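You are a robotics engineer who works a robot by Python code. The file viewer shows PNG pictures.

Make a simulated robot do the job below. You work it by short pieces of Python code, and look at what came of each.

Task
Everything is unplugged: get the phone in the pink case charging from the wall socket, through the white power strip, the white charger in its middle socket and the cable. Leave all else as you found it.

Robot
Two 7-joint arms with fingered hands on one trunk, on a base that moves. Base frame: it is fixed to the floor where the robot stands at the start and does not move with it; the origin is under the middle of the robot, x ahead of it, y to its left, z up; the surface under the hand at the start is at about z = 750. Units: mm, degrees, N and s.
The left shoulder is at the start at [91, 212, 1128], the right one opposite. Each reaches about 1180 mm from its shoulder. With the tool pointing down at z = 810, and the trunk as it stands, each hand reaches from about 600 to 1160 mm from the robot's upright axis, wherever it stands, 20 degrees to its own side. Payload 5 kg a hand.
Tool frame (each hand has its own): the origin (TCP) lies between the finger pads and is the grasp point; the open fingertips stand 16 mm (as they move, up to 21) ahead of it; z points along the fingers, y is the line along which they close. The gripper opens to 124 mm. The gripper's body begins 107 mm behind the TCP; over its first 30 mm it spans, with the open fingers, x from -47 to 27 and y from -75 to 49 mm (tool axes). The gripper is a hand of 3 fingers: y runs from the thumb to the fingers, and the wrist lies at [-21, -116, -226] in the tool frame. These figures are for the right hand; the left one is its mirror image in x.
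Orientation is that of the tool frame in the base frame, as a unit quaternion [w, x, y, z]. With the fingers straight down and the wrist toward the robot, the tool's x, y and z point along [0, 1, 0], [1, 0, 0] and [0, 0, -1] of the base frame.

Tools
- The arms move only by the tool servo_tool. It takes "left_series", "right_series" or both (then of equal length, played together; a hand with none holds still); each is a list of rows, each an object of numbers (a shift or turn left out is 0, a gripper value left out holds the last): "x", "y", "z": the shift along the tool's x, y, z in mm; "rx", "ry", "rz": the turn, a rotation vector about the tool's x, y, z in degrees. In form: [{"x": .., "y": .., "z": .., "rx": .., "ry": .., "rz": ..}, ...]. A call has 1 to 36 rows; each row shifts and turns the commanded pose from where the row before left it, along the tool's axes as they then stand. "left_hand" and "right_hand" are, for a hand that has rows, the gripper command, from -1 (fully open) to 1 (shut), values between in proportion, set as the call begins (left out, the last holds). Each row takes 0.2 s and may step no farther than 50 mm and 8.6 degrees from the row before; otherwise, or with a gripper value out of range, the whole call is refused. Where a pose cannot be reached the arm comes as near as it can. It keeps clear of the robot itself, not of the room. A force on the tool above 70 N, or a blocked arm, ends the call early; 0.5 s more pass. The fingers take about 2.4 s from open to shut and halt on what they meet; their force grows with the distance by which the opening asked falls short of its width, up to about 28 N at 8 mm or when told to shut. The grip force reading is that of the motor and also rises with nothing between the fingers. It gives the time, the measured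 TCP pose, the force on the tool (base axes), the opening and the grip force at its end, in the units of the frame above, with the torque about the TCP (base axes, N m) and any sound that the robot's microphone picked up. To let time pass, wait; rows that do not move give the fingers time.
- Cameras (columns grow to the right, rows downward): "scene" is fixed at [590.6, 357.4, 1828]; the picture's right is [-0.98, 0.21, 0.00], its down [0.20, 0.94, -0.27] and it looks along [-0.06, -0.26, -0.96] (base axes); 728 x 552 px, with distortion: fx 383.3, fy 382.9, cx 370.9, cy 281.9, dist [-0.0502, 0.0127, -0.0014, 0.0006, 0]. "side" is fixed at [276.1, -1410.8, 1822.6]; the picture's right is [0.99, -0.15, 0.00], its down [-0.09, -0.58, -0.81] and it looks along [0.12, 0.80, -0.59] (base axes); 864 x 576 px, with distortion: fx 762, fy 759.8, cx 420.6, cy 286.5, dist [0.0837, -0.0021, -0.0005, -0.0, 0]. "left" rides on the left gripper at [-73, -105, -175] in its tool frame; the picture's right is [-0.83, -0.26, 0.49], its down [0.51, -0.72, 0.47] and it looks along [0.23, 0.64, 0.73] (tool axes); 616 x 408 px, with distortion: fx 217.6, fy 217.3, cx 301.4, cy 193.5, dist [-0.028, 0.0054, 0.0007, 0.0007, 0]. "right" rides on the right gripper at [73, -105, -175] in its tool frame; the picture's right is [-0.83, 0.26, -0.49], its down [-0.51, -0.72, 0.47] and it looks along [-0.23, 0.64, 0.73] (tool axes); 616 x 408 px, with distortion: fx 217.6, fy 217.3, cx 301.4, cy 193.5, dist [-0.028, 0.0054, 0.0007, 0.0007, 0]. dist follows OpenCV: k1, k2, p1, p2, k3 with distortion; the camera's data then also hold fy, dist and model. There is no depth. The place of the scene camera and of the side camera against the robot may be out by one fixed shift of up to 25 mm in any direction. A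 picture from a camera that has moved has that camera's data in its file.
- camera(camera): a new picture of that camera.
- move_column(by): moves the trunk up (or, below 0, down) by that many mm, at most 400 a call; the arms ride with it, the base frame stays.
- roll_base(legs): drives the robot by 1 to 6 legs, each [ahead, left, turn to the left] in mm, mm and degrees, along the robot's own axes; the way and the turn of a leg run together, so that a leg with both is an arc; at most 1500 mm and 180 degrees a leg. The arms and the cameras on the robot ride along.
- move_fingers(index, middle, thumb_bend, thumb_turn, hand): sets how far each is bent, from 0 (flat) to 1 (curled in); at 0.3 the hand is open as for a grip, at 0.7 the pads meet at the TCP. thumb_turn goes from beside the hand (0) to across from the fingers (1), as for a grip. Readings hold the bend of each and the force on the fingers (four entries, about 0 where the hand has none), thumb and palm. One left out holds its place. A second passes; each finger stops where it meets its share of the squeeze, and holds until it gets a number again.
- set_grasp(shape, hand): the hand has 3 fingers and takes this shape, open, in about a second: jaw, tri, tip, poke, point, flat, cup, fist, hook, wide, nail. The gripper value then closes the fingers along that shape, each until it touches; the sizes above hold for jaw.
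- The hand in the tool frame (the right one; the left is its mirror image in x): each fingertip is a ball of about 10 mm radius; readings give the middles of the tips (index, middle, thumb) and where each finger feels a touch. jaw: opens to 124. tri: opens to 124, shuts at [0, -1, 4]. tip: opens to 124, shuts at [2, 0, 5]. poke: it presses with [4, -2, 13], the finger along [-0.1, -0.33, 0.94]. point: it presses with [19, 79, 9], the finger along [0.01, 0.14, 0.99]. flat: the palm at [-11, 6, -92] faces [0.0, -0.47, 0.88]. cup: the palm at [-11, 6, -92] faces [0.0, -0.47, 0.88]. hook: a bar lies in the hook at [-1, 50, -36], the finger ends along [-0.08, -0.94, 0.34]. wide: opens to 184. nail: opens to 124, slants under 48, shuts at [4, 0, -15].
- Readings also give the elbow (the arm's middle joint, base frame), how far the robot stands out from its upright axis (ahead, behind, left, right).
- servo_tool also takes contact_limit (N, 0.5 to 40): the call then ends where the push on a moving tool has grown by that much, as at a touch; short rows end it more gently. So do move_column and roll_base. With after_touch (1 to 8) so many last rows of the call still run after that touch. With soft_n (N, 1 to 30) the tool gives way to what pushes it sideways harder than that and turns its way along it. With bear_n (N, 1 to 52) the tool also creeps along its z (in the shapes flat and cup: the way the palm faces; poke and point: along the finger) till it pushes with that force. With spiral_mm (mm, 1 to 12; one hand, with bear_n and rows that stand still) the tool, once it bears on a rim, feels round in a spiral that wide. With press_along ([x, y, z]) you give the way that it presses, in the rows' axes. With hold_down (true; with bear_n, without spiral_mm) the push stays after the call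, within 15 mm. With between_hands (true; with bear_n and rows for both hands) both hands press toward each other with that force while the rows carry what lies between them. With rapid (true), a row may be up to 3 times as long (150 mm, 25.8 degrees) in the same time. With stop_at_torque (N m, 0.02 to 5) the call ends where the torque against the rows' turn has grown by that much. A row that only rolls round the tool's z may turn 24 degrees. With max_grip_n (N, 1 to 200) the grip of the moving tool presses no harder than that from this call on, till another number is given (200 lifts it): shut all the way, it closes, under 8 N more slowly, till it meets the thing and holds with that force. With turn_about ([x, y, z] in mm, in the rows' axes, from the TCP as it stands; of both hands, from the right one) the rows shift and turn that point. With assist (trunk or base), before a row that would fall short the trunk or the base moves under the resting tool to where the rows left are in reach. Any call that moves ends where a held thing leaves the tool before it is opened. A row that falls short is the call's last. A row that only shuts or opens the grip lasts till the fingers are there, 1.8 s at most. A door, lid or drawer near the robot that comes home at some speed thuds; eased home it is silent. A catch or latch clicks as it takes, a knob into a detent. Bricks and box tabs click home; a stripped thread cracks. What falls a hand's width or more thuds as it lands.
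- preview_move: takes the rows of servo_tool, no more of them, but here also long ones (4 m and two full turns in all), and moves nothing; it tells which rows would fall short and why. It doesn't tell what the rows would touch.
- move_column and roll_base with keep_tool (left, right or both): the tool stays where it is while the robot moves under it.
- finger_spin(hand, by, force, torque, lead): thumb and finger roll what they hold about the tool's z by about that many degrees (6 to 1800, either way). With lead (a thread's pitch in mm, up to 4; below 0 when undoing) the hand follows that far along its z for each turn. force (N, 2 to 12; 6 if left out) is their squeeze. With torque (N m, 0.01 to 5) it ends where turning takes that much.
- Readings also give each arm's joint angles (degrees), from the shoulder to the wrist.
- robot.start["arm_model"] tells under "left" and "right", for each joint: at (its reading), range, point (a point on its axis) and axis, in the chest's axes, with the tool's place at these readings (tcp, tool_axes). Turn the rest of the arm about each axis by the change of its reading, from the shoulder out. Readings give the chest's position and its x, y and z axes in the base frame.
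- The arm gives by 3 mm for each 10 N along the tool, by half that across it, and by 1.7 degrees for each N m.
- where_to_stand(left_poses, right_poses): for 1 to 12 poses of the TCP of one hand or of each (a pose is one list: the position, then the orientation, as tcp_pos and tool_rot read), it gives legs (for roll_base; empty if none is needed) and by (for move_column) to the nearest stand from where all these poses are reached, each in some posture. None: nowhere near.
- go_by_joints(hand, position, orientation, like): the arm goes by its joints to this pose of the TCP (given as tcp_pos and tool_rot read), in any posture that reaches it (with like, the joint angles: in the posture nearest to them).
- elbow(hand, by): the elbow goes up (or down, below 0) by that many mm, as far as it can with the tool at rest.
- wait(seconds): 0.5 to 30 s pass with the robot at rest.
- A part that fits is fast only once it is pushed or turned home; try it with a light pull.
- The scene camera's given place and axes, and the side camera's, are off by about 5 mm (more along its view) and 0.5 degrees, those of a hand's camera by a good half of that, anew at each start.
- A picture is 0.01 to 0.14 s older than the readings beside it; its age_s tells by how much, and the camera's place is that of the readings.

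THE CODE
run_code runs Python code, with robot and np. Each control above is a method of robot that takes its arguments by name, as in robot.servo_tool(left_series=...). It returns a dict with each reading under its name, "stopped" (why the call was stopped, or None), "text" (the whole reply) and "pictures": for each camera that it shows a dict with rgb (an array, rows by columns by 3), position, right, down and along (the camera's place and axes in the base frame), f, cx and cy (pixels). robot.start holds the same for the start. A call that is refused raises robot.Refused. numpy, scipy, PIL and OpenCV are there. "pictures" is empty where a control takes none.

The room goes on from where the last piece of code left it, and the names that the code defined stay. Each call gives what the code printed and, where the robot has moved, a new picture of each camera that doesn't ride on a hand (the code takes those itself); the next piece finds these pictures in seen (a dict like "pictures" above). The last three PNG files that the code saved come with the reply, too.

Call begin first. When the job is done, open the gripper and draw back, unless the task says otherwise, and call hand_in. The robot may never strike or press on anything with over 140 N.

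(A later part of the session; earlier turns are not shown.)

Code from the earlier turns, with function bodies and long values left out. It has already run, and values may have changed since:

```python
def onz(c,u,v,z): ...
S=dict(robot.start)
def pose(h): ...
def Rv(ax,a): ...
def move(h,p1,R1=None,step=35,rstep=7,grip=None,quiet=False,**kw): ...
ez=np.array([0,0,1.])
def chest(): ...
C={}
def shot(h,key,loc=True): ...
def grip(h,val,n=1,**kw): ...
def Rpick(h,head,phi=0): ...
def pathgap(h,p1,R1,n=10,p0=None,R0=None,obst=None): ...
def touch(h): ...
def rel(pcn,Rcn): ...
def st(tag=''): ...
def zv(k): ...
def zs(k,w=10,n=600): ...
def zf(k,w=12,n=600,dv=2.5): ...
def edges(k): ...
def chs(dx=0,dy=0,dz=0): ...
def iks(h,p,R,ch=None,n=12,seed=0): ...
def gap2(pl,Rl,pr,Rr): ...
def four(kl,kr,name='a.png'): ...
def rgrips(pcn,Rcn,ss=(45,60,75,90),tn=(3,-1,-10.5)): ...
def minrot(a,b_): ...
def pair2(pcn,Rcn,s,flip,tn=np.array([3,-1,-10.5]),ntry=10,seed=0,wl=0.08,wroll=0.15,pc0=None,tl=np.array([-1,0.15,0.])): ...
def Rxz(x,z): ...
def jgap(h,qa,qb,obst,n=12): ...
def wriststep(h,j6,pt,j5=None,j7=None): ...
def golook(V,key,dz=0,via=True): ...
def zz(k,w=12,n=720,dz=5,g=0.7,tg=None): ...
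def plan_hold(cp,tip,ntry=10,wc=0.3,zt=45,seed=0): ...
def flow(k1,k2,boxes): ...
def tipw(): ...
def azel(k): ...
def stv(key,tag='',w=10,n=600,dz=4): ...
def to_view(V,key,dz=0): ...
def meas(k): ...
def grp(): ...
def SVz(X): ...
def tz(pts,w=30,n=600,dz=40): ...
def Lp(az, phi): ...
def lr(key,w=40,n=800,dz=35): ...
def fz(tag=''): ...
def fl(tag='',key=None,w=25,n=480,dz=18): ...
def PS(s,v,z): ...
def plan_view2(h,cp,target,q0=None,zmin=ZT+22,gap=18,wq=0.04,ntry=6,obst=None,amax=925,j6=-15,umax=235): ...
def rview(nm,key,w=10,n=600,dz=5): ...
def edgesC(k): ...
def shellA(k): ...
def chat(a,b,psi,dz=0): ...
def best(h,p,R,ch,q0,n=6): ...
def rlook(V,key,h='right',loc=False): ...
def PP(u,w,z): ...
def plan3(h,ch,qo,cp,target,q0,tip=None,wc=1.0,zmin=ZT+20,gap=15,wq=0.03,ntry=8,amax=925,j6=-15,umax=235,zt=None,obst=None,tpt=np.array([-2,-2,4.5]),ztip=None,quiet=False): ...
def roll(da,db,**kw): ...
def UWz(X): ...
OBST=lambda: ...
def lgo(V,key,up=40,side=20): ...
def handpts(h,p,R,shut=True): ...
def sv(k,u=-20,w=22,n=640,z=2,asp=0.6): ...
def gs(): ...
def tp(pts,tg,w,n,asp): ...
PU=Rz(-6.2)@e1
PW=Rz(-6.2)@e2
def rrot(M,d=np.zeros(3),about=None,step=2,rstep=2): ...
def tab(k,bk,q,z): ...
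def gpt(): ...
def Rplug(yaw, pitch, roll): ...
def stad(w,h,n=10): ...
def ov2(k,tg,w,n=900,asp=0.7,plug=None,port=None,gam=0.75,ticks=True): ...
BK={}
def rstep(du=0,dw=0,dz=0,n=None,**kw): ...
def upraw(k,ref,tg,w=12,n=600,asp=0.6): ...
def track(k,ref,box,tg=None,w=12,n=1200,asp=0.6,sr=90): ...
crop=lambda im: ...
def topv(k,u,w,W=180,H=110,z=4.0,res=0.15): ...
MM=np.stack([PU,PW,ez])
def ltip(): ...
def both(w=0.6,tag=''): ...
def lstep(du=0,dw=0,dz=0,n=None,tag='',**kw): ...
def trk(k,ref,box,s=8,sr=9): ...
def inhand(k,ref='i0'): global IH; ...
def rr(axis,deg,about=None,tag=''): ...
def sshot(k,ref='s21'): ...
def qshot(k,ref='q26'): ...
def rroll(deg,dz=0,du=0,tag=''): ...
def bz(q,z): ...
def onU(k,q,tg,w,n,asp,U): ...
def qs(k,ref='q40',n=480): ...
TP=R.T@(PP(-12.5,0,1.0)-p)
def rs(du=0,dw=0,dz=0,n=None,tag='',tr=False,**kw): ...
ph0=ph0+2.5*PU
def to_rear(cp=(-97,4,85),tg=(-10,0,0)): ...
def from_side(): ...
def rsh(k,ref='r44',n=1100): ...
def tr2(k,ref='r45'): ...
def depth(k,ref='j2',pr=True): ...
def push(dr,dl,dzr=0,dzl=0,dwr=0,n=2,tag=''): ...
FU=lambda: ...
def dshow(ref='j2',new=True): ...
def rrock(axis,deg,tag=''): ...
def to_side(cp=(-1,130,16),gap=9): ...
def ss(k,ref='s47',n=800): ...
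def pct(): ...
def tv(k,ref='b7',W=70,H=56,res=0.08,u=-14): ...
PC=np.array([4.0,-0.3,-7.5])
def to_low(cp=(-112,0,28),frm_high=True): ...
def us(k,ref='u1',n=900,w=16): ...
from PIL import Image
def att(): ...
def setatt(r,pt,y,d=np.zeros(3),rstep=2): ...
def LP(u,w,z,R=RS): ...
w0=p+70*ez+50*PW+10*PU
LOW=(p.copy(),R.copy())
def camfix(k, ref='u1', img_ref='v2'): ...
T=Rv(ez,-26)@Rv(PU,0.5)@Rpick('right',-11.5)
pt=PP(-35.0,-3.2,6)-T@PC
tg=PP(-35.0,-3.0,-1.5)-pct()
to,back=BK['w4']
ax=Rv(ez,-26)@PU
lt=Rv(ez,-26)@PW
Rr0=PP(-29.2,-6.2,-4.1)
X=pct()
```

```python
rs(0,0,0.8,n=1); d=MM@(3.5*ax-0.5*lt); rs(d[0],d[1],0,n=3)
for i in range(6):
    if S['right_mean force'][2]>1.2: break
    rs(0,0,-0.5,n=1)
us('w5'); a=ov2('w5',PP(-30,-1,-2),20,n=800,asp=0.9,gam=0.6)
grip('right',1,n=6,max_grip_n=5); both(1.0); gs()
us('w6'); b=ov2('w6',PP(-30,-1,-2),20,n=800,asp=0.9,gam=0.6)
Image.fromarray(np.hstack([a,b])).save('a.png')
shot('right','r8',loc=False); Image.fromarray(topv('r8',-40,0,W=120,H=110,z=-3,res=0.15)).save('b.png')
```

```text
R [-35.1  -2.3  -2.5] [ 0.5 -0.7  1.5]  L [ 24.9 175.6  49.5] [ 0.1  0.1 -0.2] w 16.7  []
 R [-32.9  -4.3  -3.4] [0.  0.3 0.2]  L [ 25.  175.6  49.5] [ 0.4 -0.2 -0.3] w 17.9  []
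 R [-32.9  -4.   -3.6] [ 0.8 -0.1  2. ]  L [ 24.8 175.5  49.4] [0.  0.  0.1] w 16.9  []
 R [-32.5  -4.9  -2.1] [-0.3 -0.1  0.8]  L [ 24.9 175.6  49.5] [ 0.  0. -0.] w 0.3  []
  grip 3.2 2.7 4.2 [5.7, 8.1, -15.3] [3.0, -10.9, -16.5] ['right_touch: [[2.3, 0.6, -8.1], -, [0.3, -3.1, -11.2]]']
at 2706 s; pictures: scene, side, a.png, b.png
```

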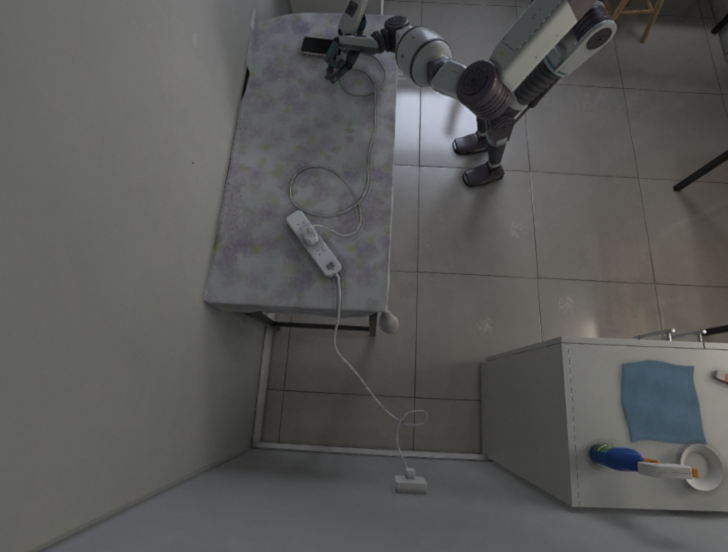

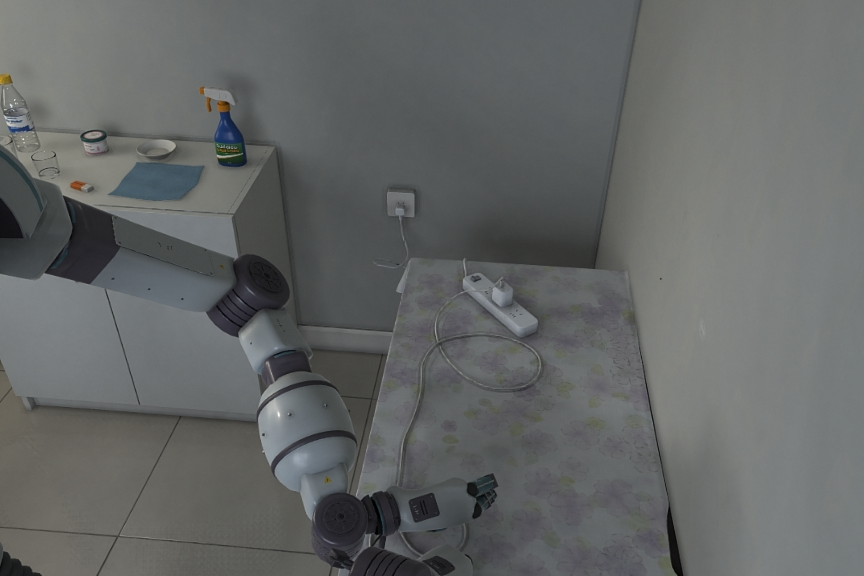

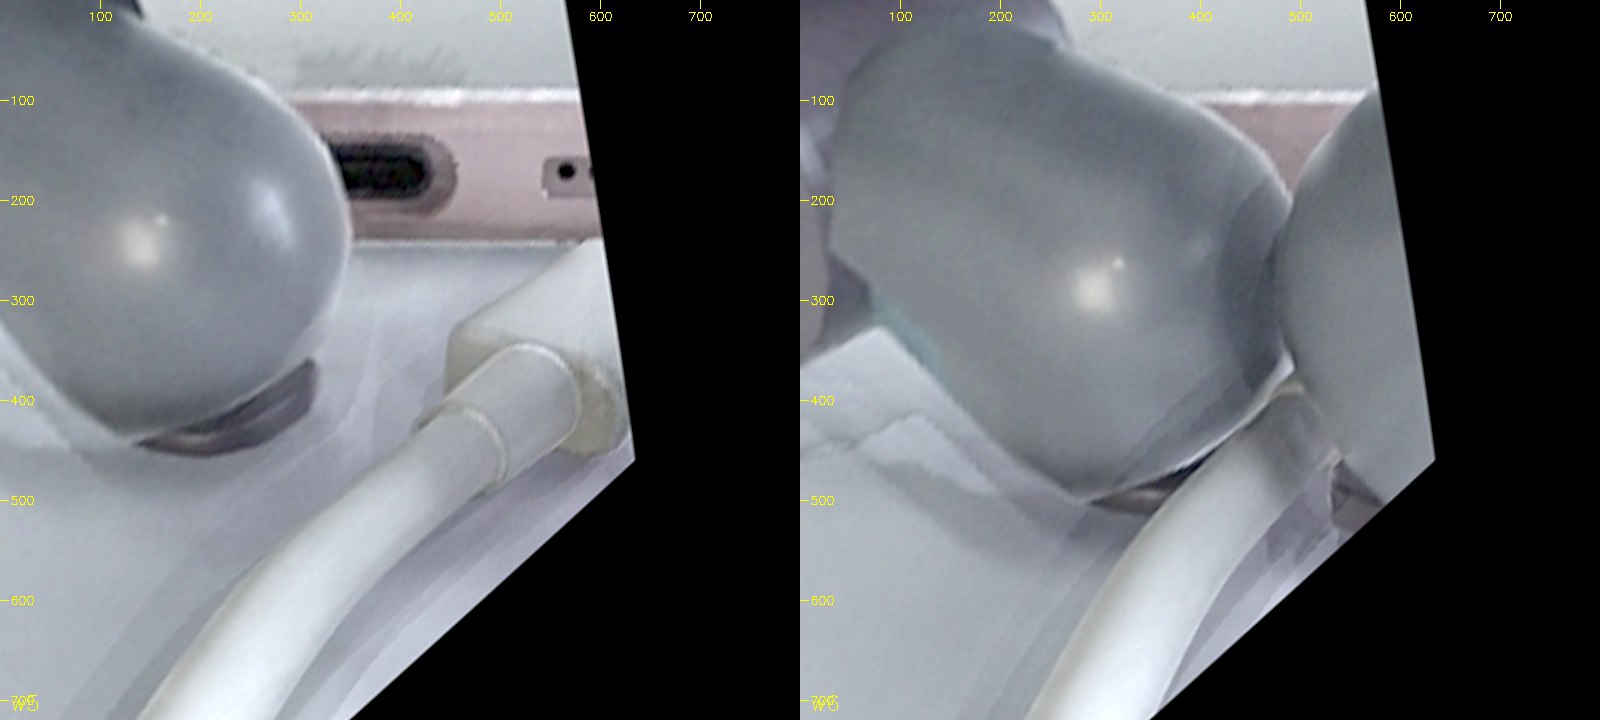

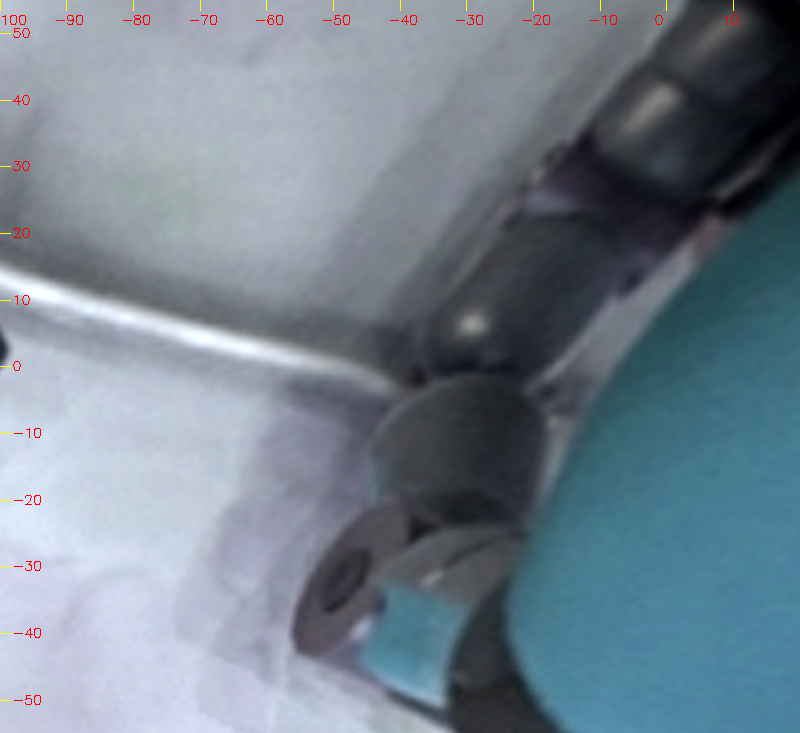

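```python
grip('right',1,n=3,max_grip_n=16); both(0.8); gs()
rs(-2,0,2,n=2); rs(-3,1,2,n=3); gs()
setatt(0.5,0,0,d=-2*PU+4*PW,rstep=3); gs()
us('w7'); Image.fromarray(ov2('w7',PP(-30,1,0),18,n=900,asp=0.9,gam=0.6)).save('a.png')
```

```text
R [-32.5  -4.8  -1.9] [-0.6  0.2  1.2]  L [ 24.9 175.6  49.5] [-0.   0.   0.1] w 0.3  []
  grip 6.1 4.0 5.3 [6.2, 8.6, -13.8] [3.0, -10.0, -16.9] ['right_touch: [[2.5, 1.1, -8.0], -, [1.4, -3.2, -11.6]]']
 R [-33.9  -6.   -1. ] [ 0.2 -0.1  0.4]  L [ 25.  175.6  49.5] [-0.1 -0.   0.1] w 0.3  []
 R [-36.9  -4.8  -0. ] [0.3 0.1 0.4]  L [ 24.9 175.5  49.4] [0.2 0.1 0.2] w 0.3  []
  grip 5.6 3.5 4.6 [6.2, 8.6, -13.8] [3.0, -10.0, -16.9] ['right_touch: [[1.5, 1.1, -8.4], -, [1.0, -3.1, -11.6]]']
 R [-39.3  -0.8   0.5] [-0.2  0.1 -0.2]  L [ 25.  175.6  49.4] [-0.1  0.2  0.1] w 0.3  []
   hand roll 0.6 pitch(down) -0.3 yaw -0.5
  grip 6.2 5.2 9.7 [6.2, 8.6, -13.8] [3.1, -9.7, -15.4] ['right_touch: [[2.2, 1.1, -8.0], -, [0.4, -2.7, -8.5]]']
at 2717 s; pictures: scene, side, a.png
```

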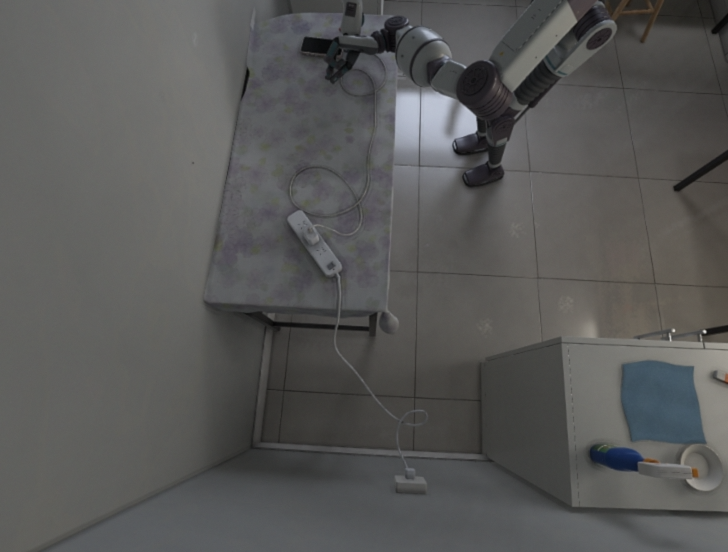

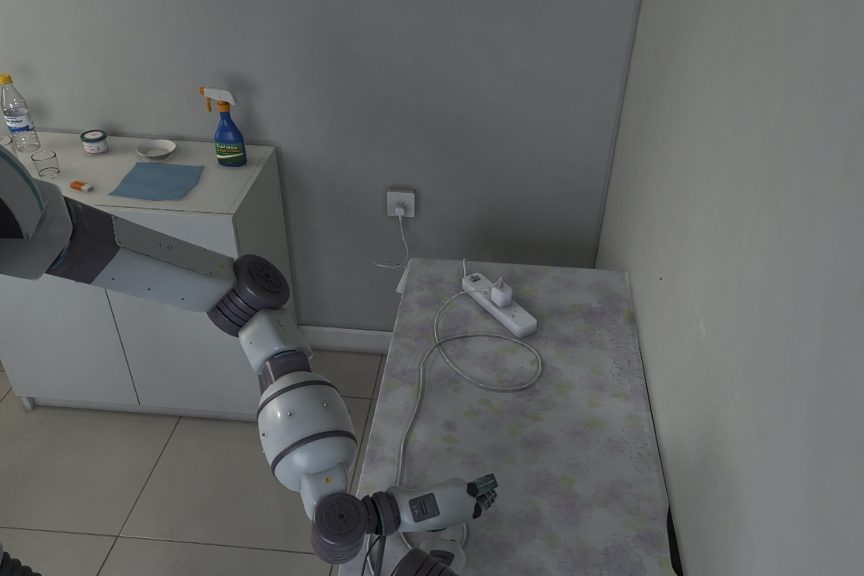

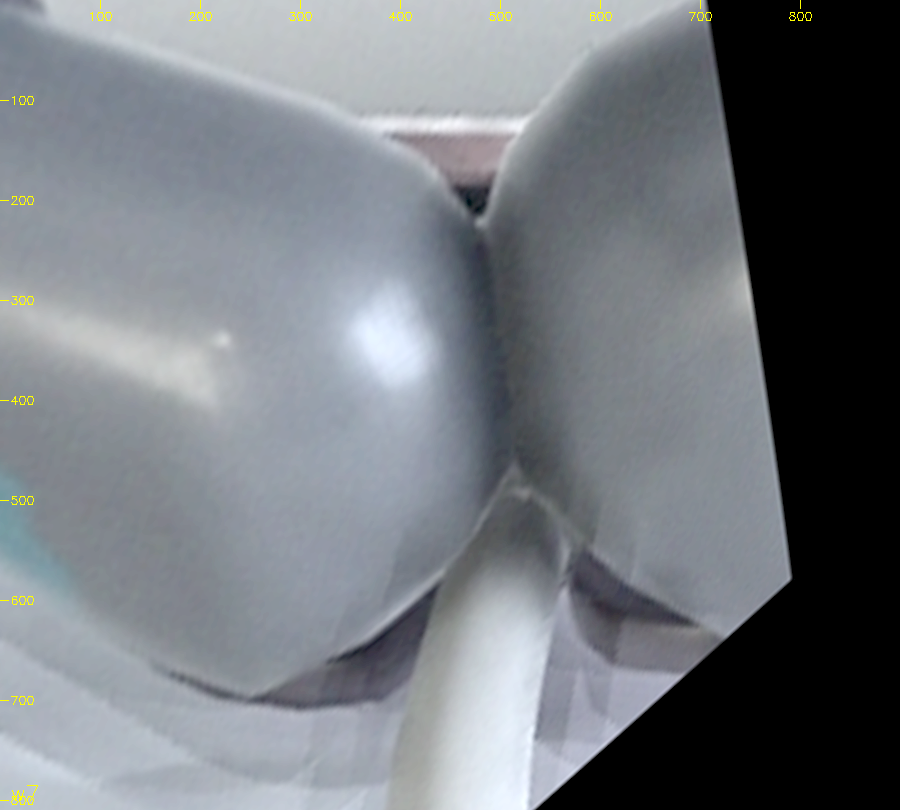

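```python
move('left',w0,LOW[1],step=20,quiet=True)
V1=to_side()
shot('left','x0',loc=False); print(UWz(C['x0']['position']))
Image.fromarray(ov2('x0',PP(-18,0,1),26,n=1100,asp=0.6,gam=0.7)).save('a.png')
```

```text
cost 0 cam [ -1. 130.  16.] tcp [154. -15.  55.] z [ 0.67 -0.6  -0.44] y [-0.15 -0.69  0.7 ] q [ 65.   9. -57.  45. -30.  57.  34.] gap 46 uv [464.  81.]
path gap 31 zmin 798 amax 799 rot 98
 R [-39.   -0.8   0.2] [-0.2  0.1 -0.3]  L [153.5 -23.7  54.8] [ 0.   0.  -0.2] w 0.3  []
[ -2.3 129.6  17.2]
at 2730 s; pictures: scene, side, a.png
```

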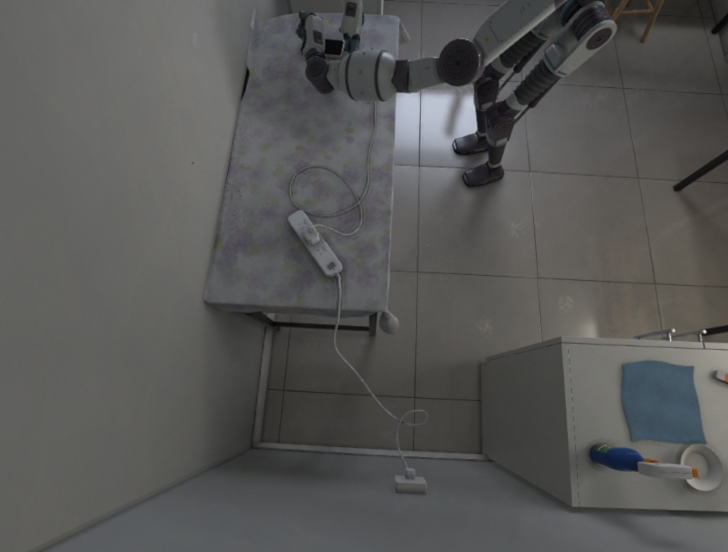

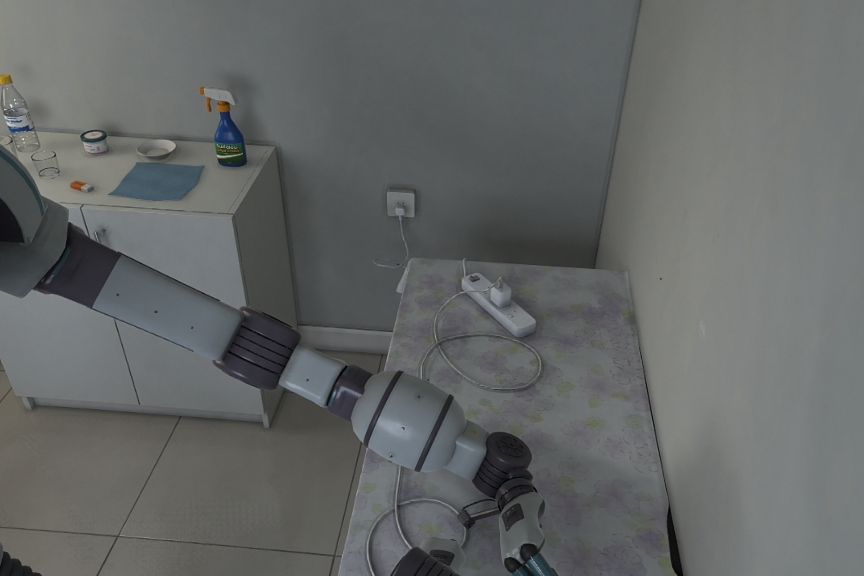

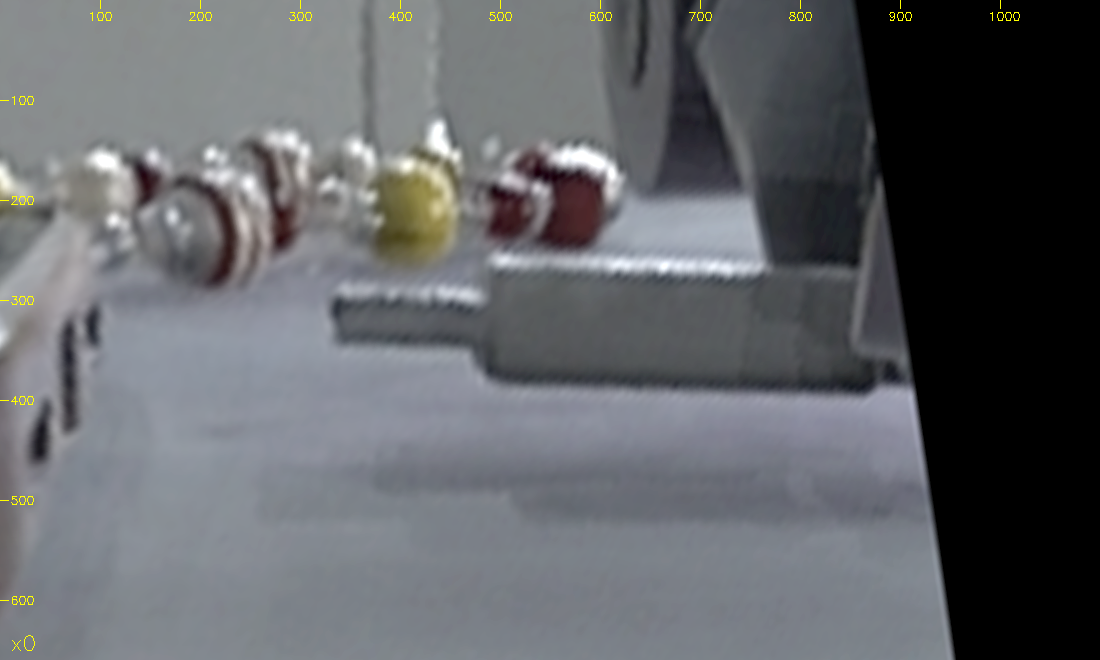

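```python
qo=S['right_joint angles']; q0=S['left_joint angles']; print(q0)
VV={}
for cp in [(10,25,60),(25,0,65),(15,45,55),(45,0,45),(60,0,35)]:
    print(cp); VV[cp]=plan3('left',chest(),qo,PP(*cp),PP(-8,0,0),q0,ntry=1,gap=10,j6=120,obst=OBST())
```

```text
[64.3, 9.2, -55.3, 45.3, -32.9, 57.7, 34.3]
(10, 25, 60)
   cost 681 cam [22. 54. 52.] tcp [ 116. -140.   45.] z [ 0.58 -0.59 -0.56] y [-0.52 -0.8   0.31] q [ 71.   7. -70.  54. -49.  55.  33.] gap 8 uv [546.  29.]
(25, 0, 65)
   cost 1383 cam [49. 35. 64.] tcp [  61. -179.   44.] z [ 0.3  -0.74 -0.61] y [-0.78 -0.56  0.29] q [ 75.  -1. -75.  43. -50.  76.  27.] gap 7 uv [583.  11.]
(15, 45, 55)
   cost 174 cam [19. 60. 50.] tcp [ 122. -130.   46.] z [ 0.61 -0.57 -0.55] y [-0.48 -0.82  0.33] q [ 70.   7. -69.  54. -49.  53.  33.] gap 9 uv [526.  40.]
(45, 0, 45)
   cost 783 cam [56. 30. 39.] tcp [  33. -185.   45.] z [ 0.07 -0.83 -0.55] y [-0.78 -0.39  0.48] q [ 79. -13. -88.  16. -31.  98.  19.] gap 7 uv [555.  16.]
(60, 0, 35)
   cost 701 cam [60. 29. 40.] tcp [  33. -185.   45.] z [ 0.07 -0.83 -0.55] y [-0.8  -0.37  0.46] q [ 80. -14. -89.  14. -31.  99.  17.] gap 8 uv [546.   8.]
at 2730 s; pictures: none, as the robot has not moved
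```

```python
def tipp(): 
    p,R=pose('right'); return p+R@TP
p,R=pose('right'); TP=R.T@(PP(-10.7,0,3.0)-p)
rrot(Rv(PW,2.8),d=9*PU-2.3*ez,about=tipp(),step=1.5,rstep=1); both(); att(); gs()
def ss2(k,ref='x0',u=-14,w=22,n=1100):
    c=shot('left',k,loc=False); C[k]=dict(C[ref],rgb=c['rgb']); return ov2(k,PP(u,0,0),w,n=n,asp=0.45,gam=0.7)
Image.fromarray(ss2('x1')).save('a.png')
```

```text
R [-31.1  -0.3  -0.5] [ 0.1  0.  -0.1]  L [153.5 -23.7  54.9] [-0.1  0.2  0.1] w 0.3  []
   hand roll 0.5 pitch(down) 2.5 yaw -0.2
  grip 11.6 10.6 15.9 [6.2, 8.6, -13.8] [2.7, -10.1, -16.7] ['right_touch: [[3.1, 1.1, -7.6], -, [0.5, -2.3, -8.1]]']
at 2735 s; pictures: scene, side, a.png
```

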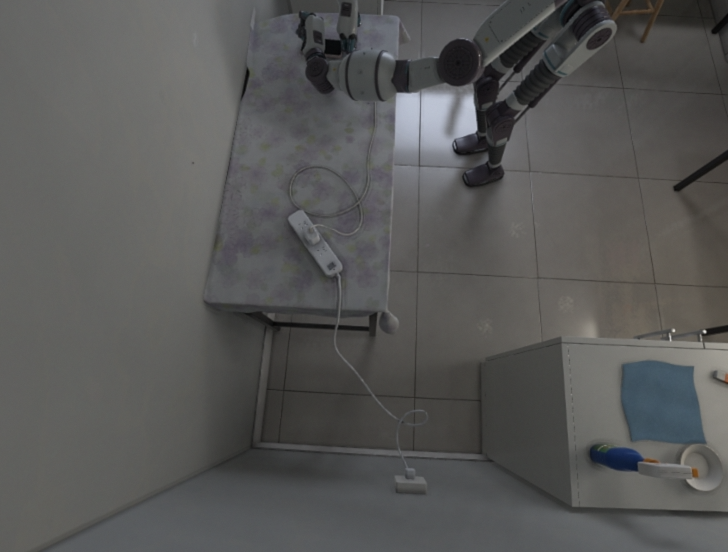

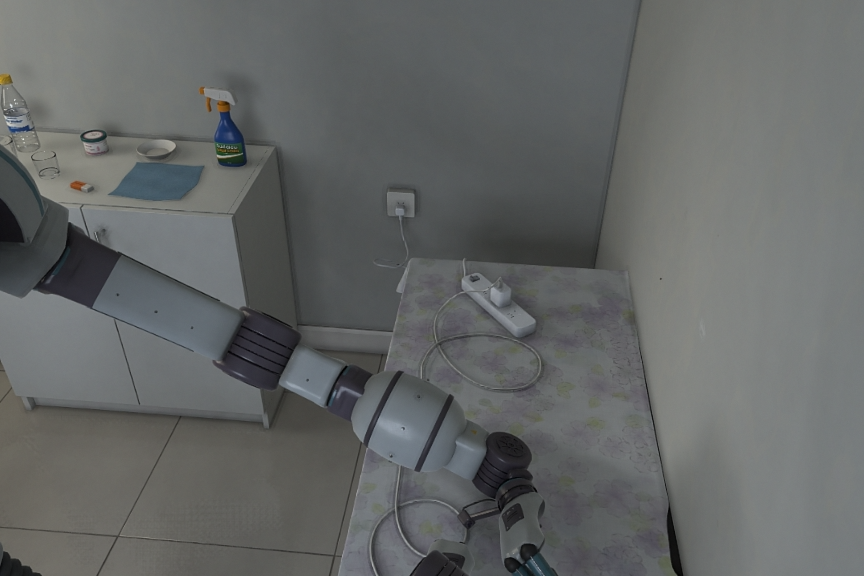

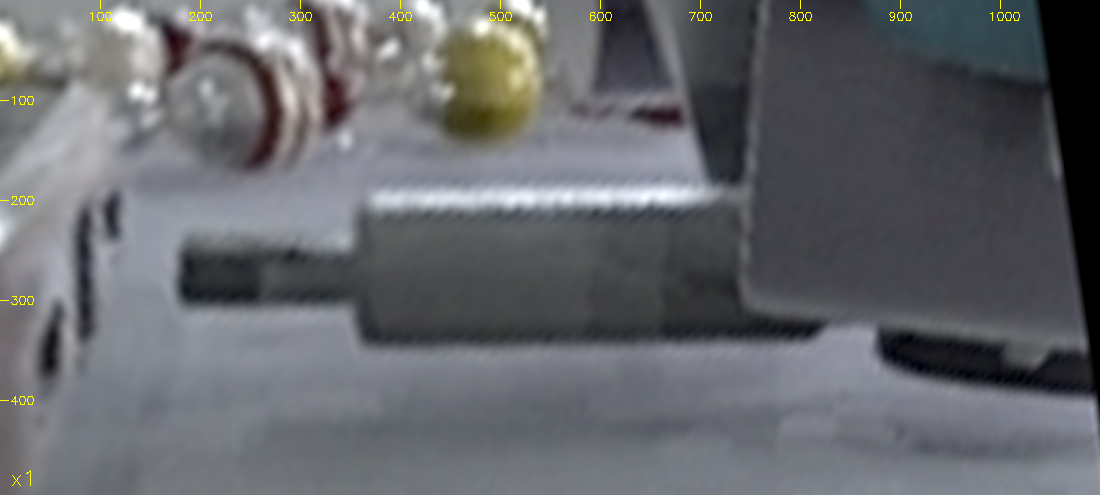

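```python
from_side(); V2=to_rear(cp=(-92,3,88))
shot('left','y0',loc=False); print(UWz(C['y0']['position'])); gs()
Image.fromarray(ov2('y0',PP(-8,0,0),18,n=1000,asp=0.9,gam=0.6)).save('a.png')
```

```text
cost 0 cam [-92.   3.  88.] tcp [ 93. 106.  47.] z [ 0.7   0.15 -0.7 ] y [0.7  0.03 0.71] q [ 31.   6. -30.  91. -38. -24.  45.] gap 16 uv [506. 328.]
path gap 26 zmin 801 amax 805 rot 78
 R [-31.1  -1.5  -0.7] [ 0.2 -0.3 -0.2]  L [103.2 101.6  48.7] [-0.1 -0.  -0. ] w 0.3  []
[-91.4   1.7  90.4]
  grip 11.8 10.9 16.1 [6.2, 8.6, -13.8] [2.7, -10.1, -16.7] ['right_touch: [[3.3, 1.3, -8.4], -, [2.4, -2.9, -8.1]]']
at 2745 s; pictures: scene, side, a.png
```

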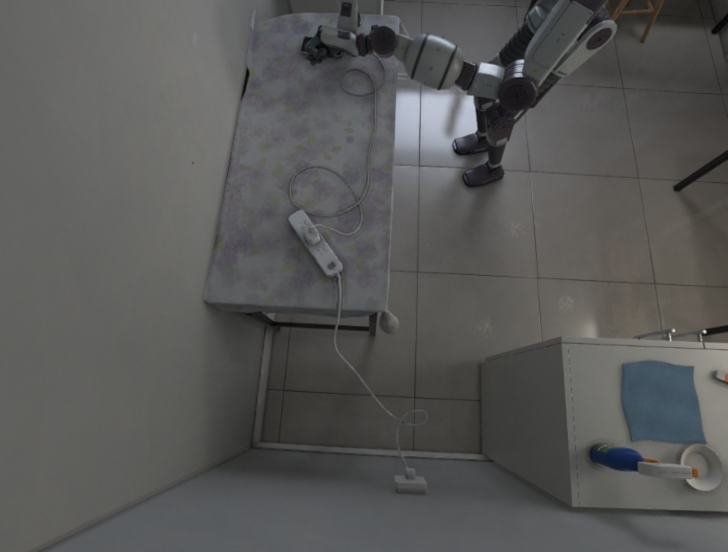

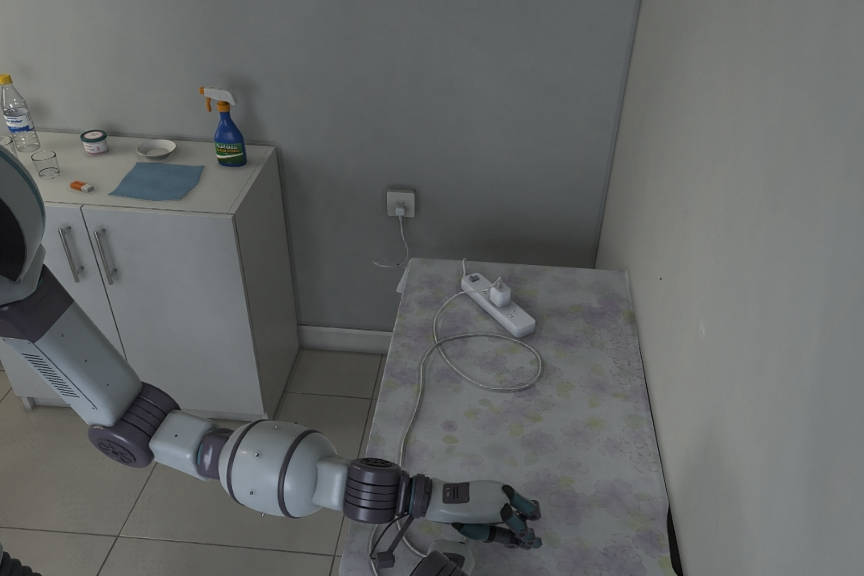

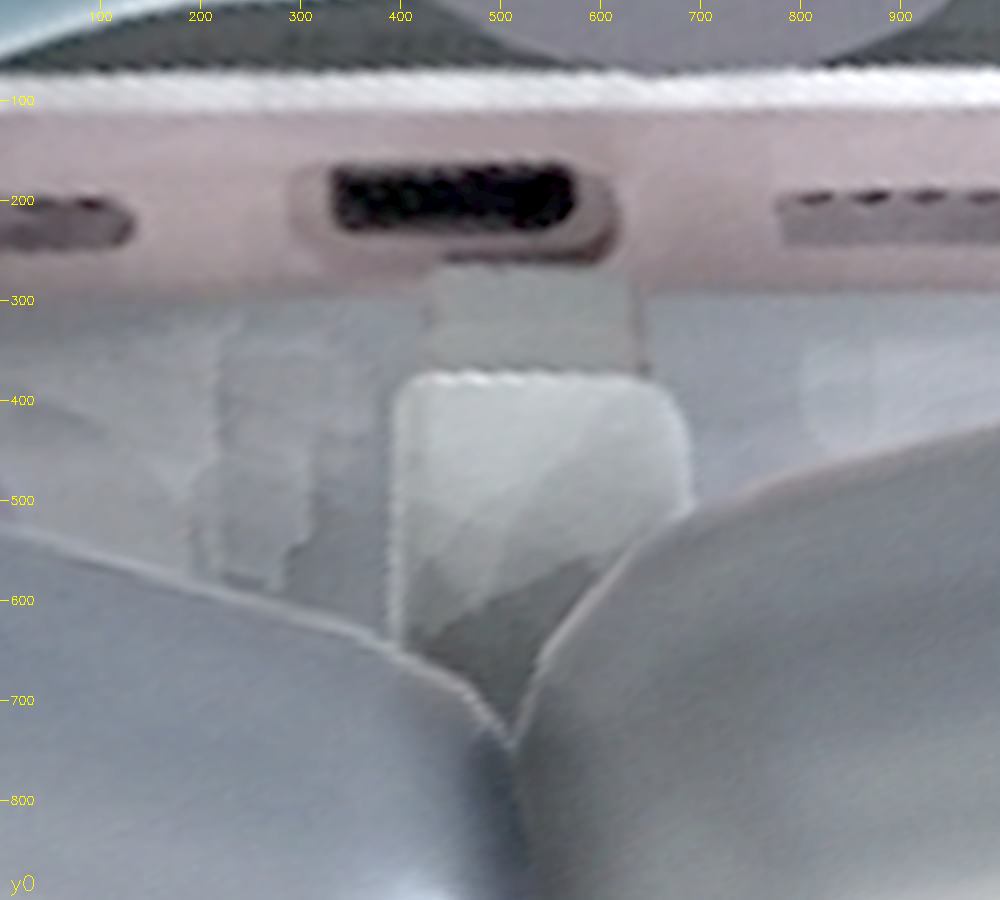

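```python
def hs(k,ref='y0',w=14,n=1000,u=-4):
    c=shot('left',k,loc=False); C[k]=dict(C[ref],rgb=c['rgb']); return ov2(k,PP(u,1,0),w,n=n,asp=0.8,gam=0.6)
rs(1.2,2.6,0,n=3); att()
Image.fromarray(hs('y1')).save('a.png')
```

```text
R [-30.7   2.7  -1.5] [-0.3 -0.1 -0.4]  L [103.2 101.5  48.7] [-0.   0.1  0.2] w 0.3  []
   hand roll 0.5 pitch(down) 2.5 yaw -0.2
at 2749 s; pictures: scene, side, a.png
```

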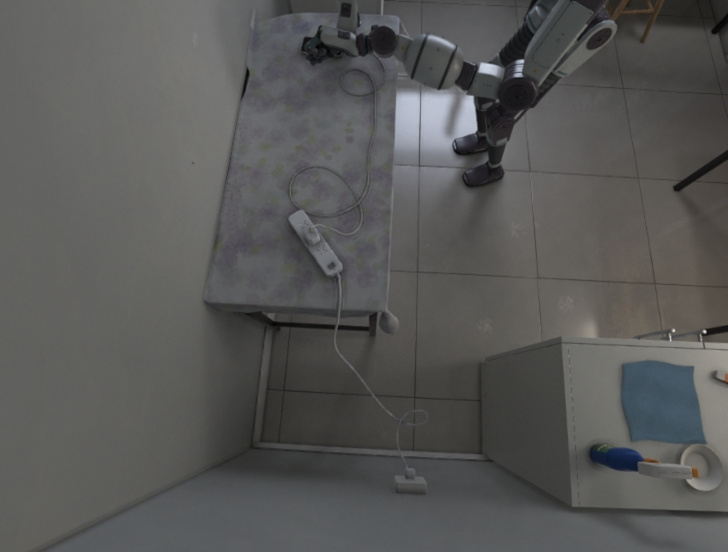

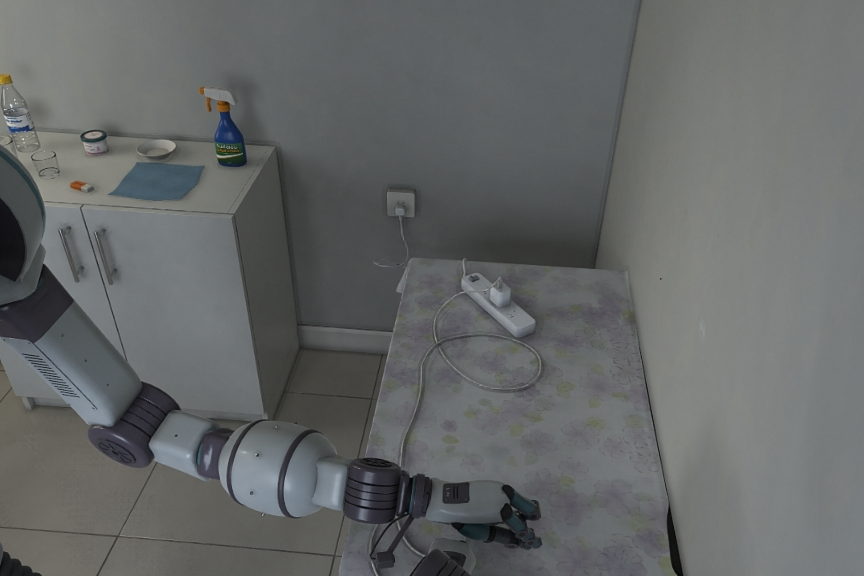

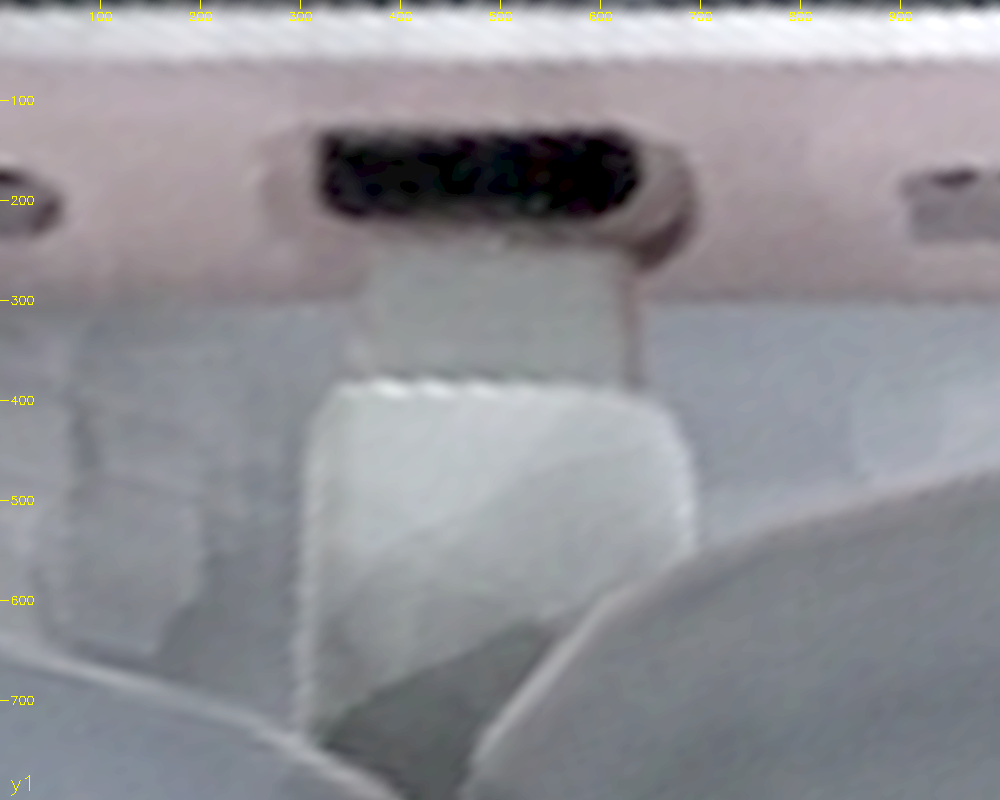

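```python
rrot(Rv(PU,-1.3),d=0.6*PW,about=tipp(),step=1,rstep=1); both(); att()
Image.fromarray(hs('y2')).save('a.png')
```

```text
R [-29.3   1.7  -1.7] [0.2 0.2 0.1]  L [103.2 101.6  48.7] [ 0.4 -0.3 -0.2] w 0.3  []
   hand roll -0.7 pitch(down) 2.7 yaw -0.4
at 2753 s; pictures: scene, side, a.png
```

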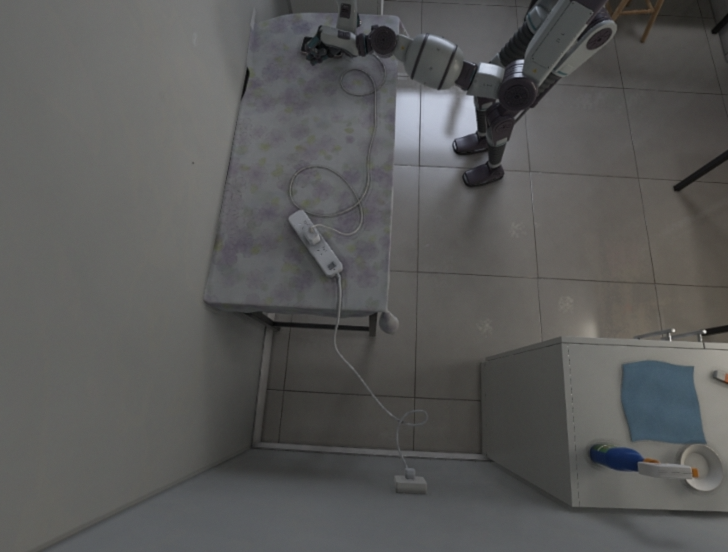

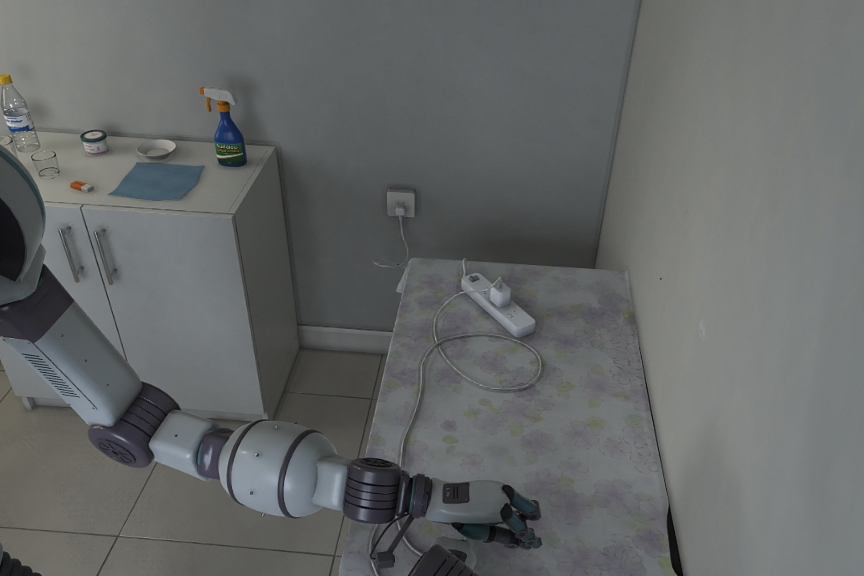

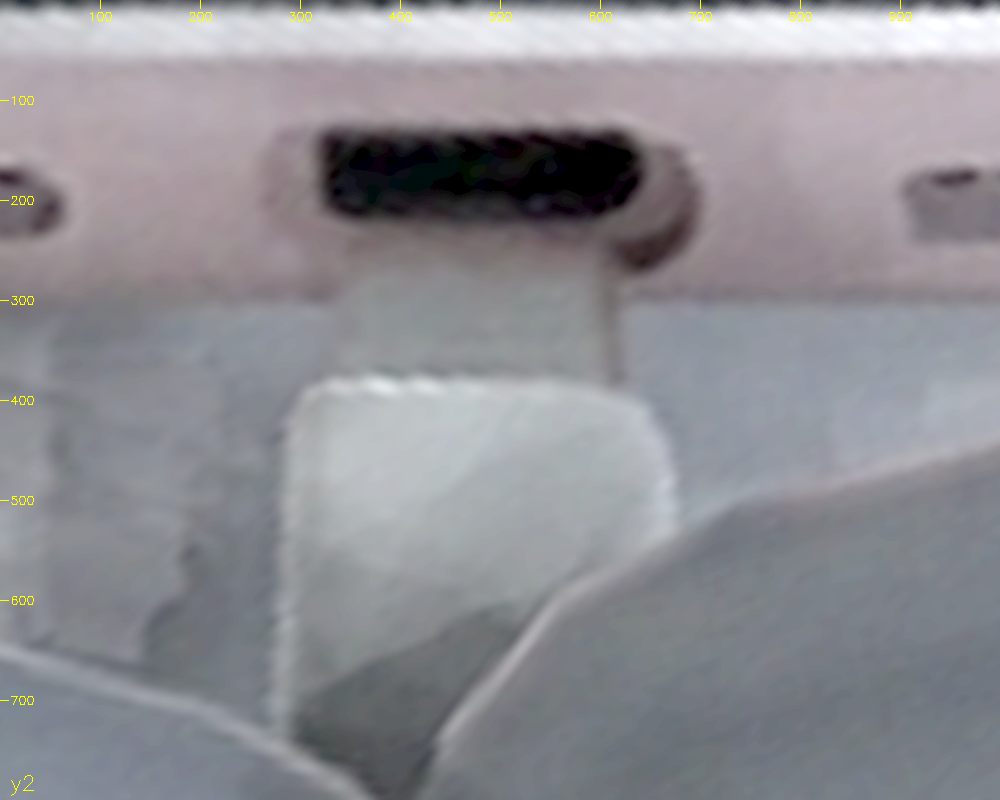

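```python
p,R=pose('left'); move('left',p+35*PW+10*PU+30*ez,R,step=15,quiet=True)
V1=to_side()
shot('left','x2',loc=False); print(UWz(C['x2']['position'])); gs()
def ss2(k,ref='x2',u=-8,w=18,n=1100):
    c=shot('left',k,loc=False); C[k]=dict(C[ref],rgb=c['rgb']); return ov2(k,PP(u,1,0),w,n=n,asp=0.45,gam=0.7)
Image.fromarray(ss2('x3')).save('a.png')
```

```text
cost 0 cam [ -1. 130.  16.] tcp [153. -15.  55.] z [ 0.67 -0.6  -0.44] y [-0.15 -0.69  0.71] q [ 65.   9. -57.  45. -30.  57.  34.] gap 31 uv [465.  82.]
path gap 25 zmin 798 amax 799 rot 78
 R [-30.7   2.3  -0.8] [-0.2 -0.1  0.2]  L [153.7 -23.7  53.8] [-0.2  0.2  0.2] w 0.3  []
[ -1.2 129.3  15.6]
  grip 12.0 10.7 16.3 [6.2, 8.6, -13.8] [2.7, -10.1, -16.7] ['right_touch: [[3.4, 1.8, -7.8], -, [2.2, -2.7, -8.6]]']
at 2764 s; pictures: scene, side, a.png
```

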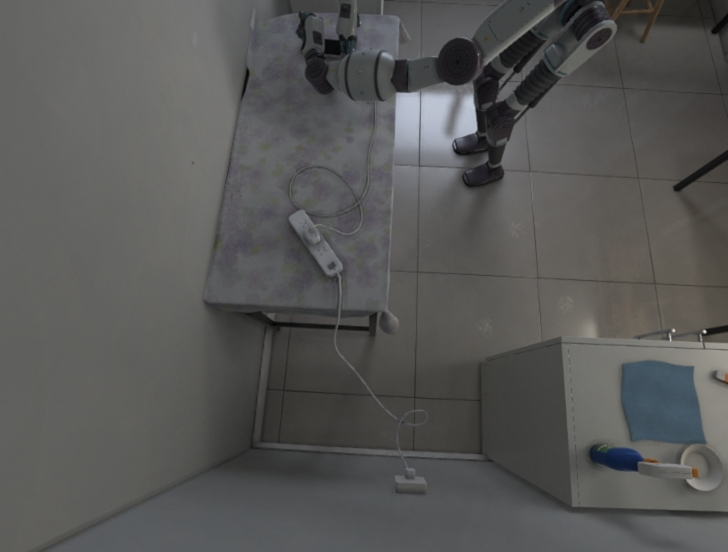

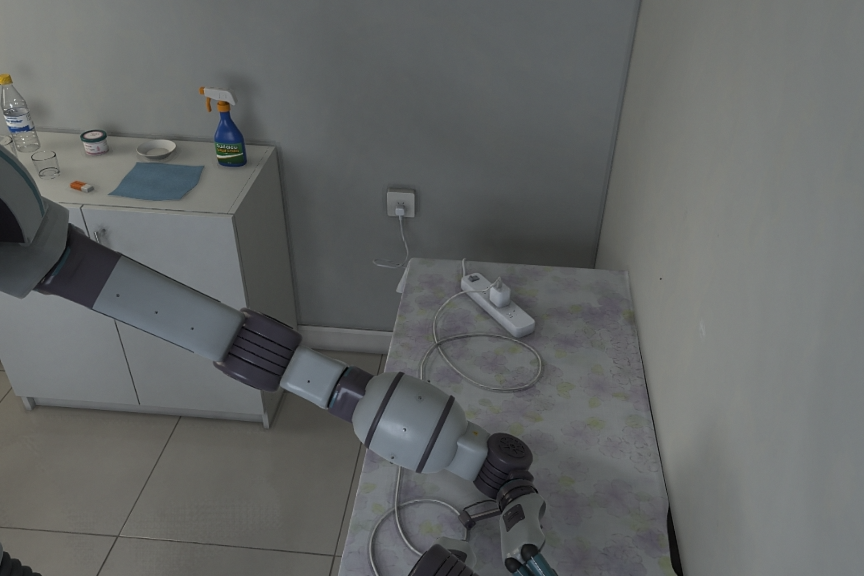

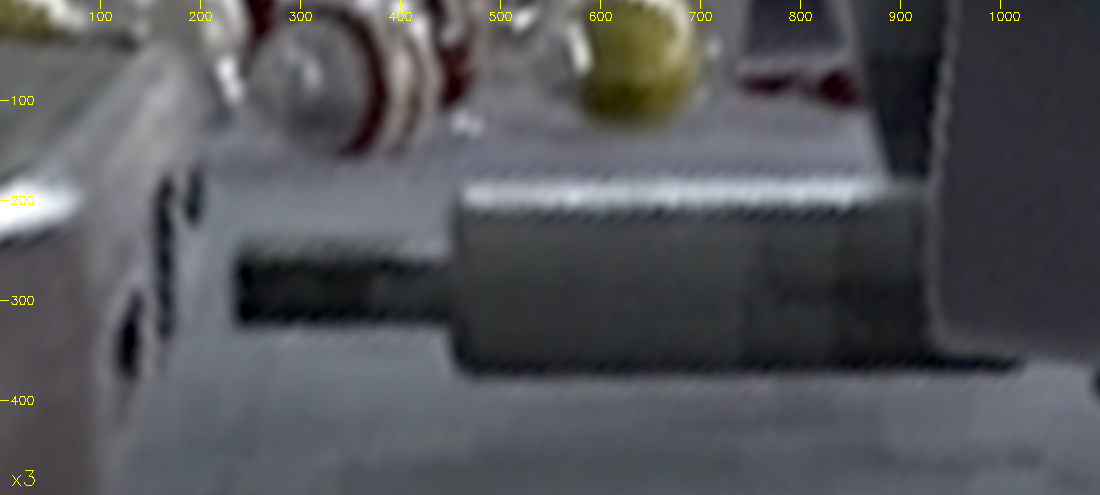

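```python
rs(0.5,0,0.4,n=1)
a=ss2('x4'); 
Image.fromarray(a).save('a.png')
```

```text
R [-30.7   2.3  -0.8] [-0.   0.3 -0. ]  L [153.7 -23.6  53.8] [0.  0.4 0.1] w 0.3  []
at 2767 s; pictures: scene, side, a.png
```

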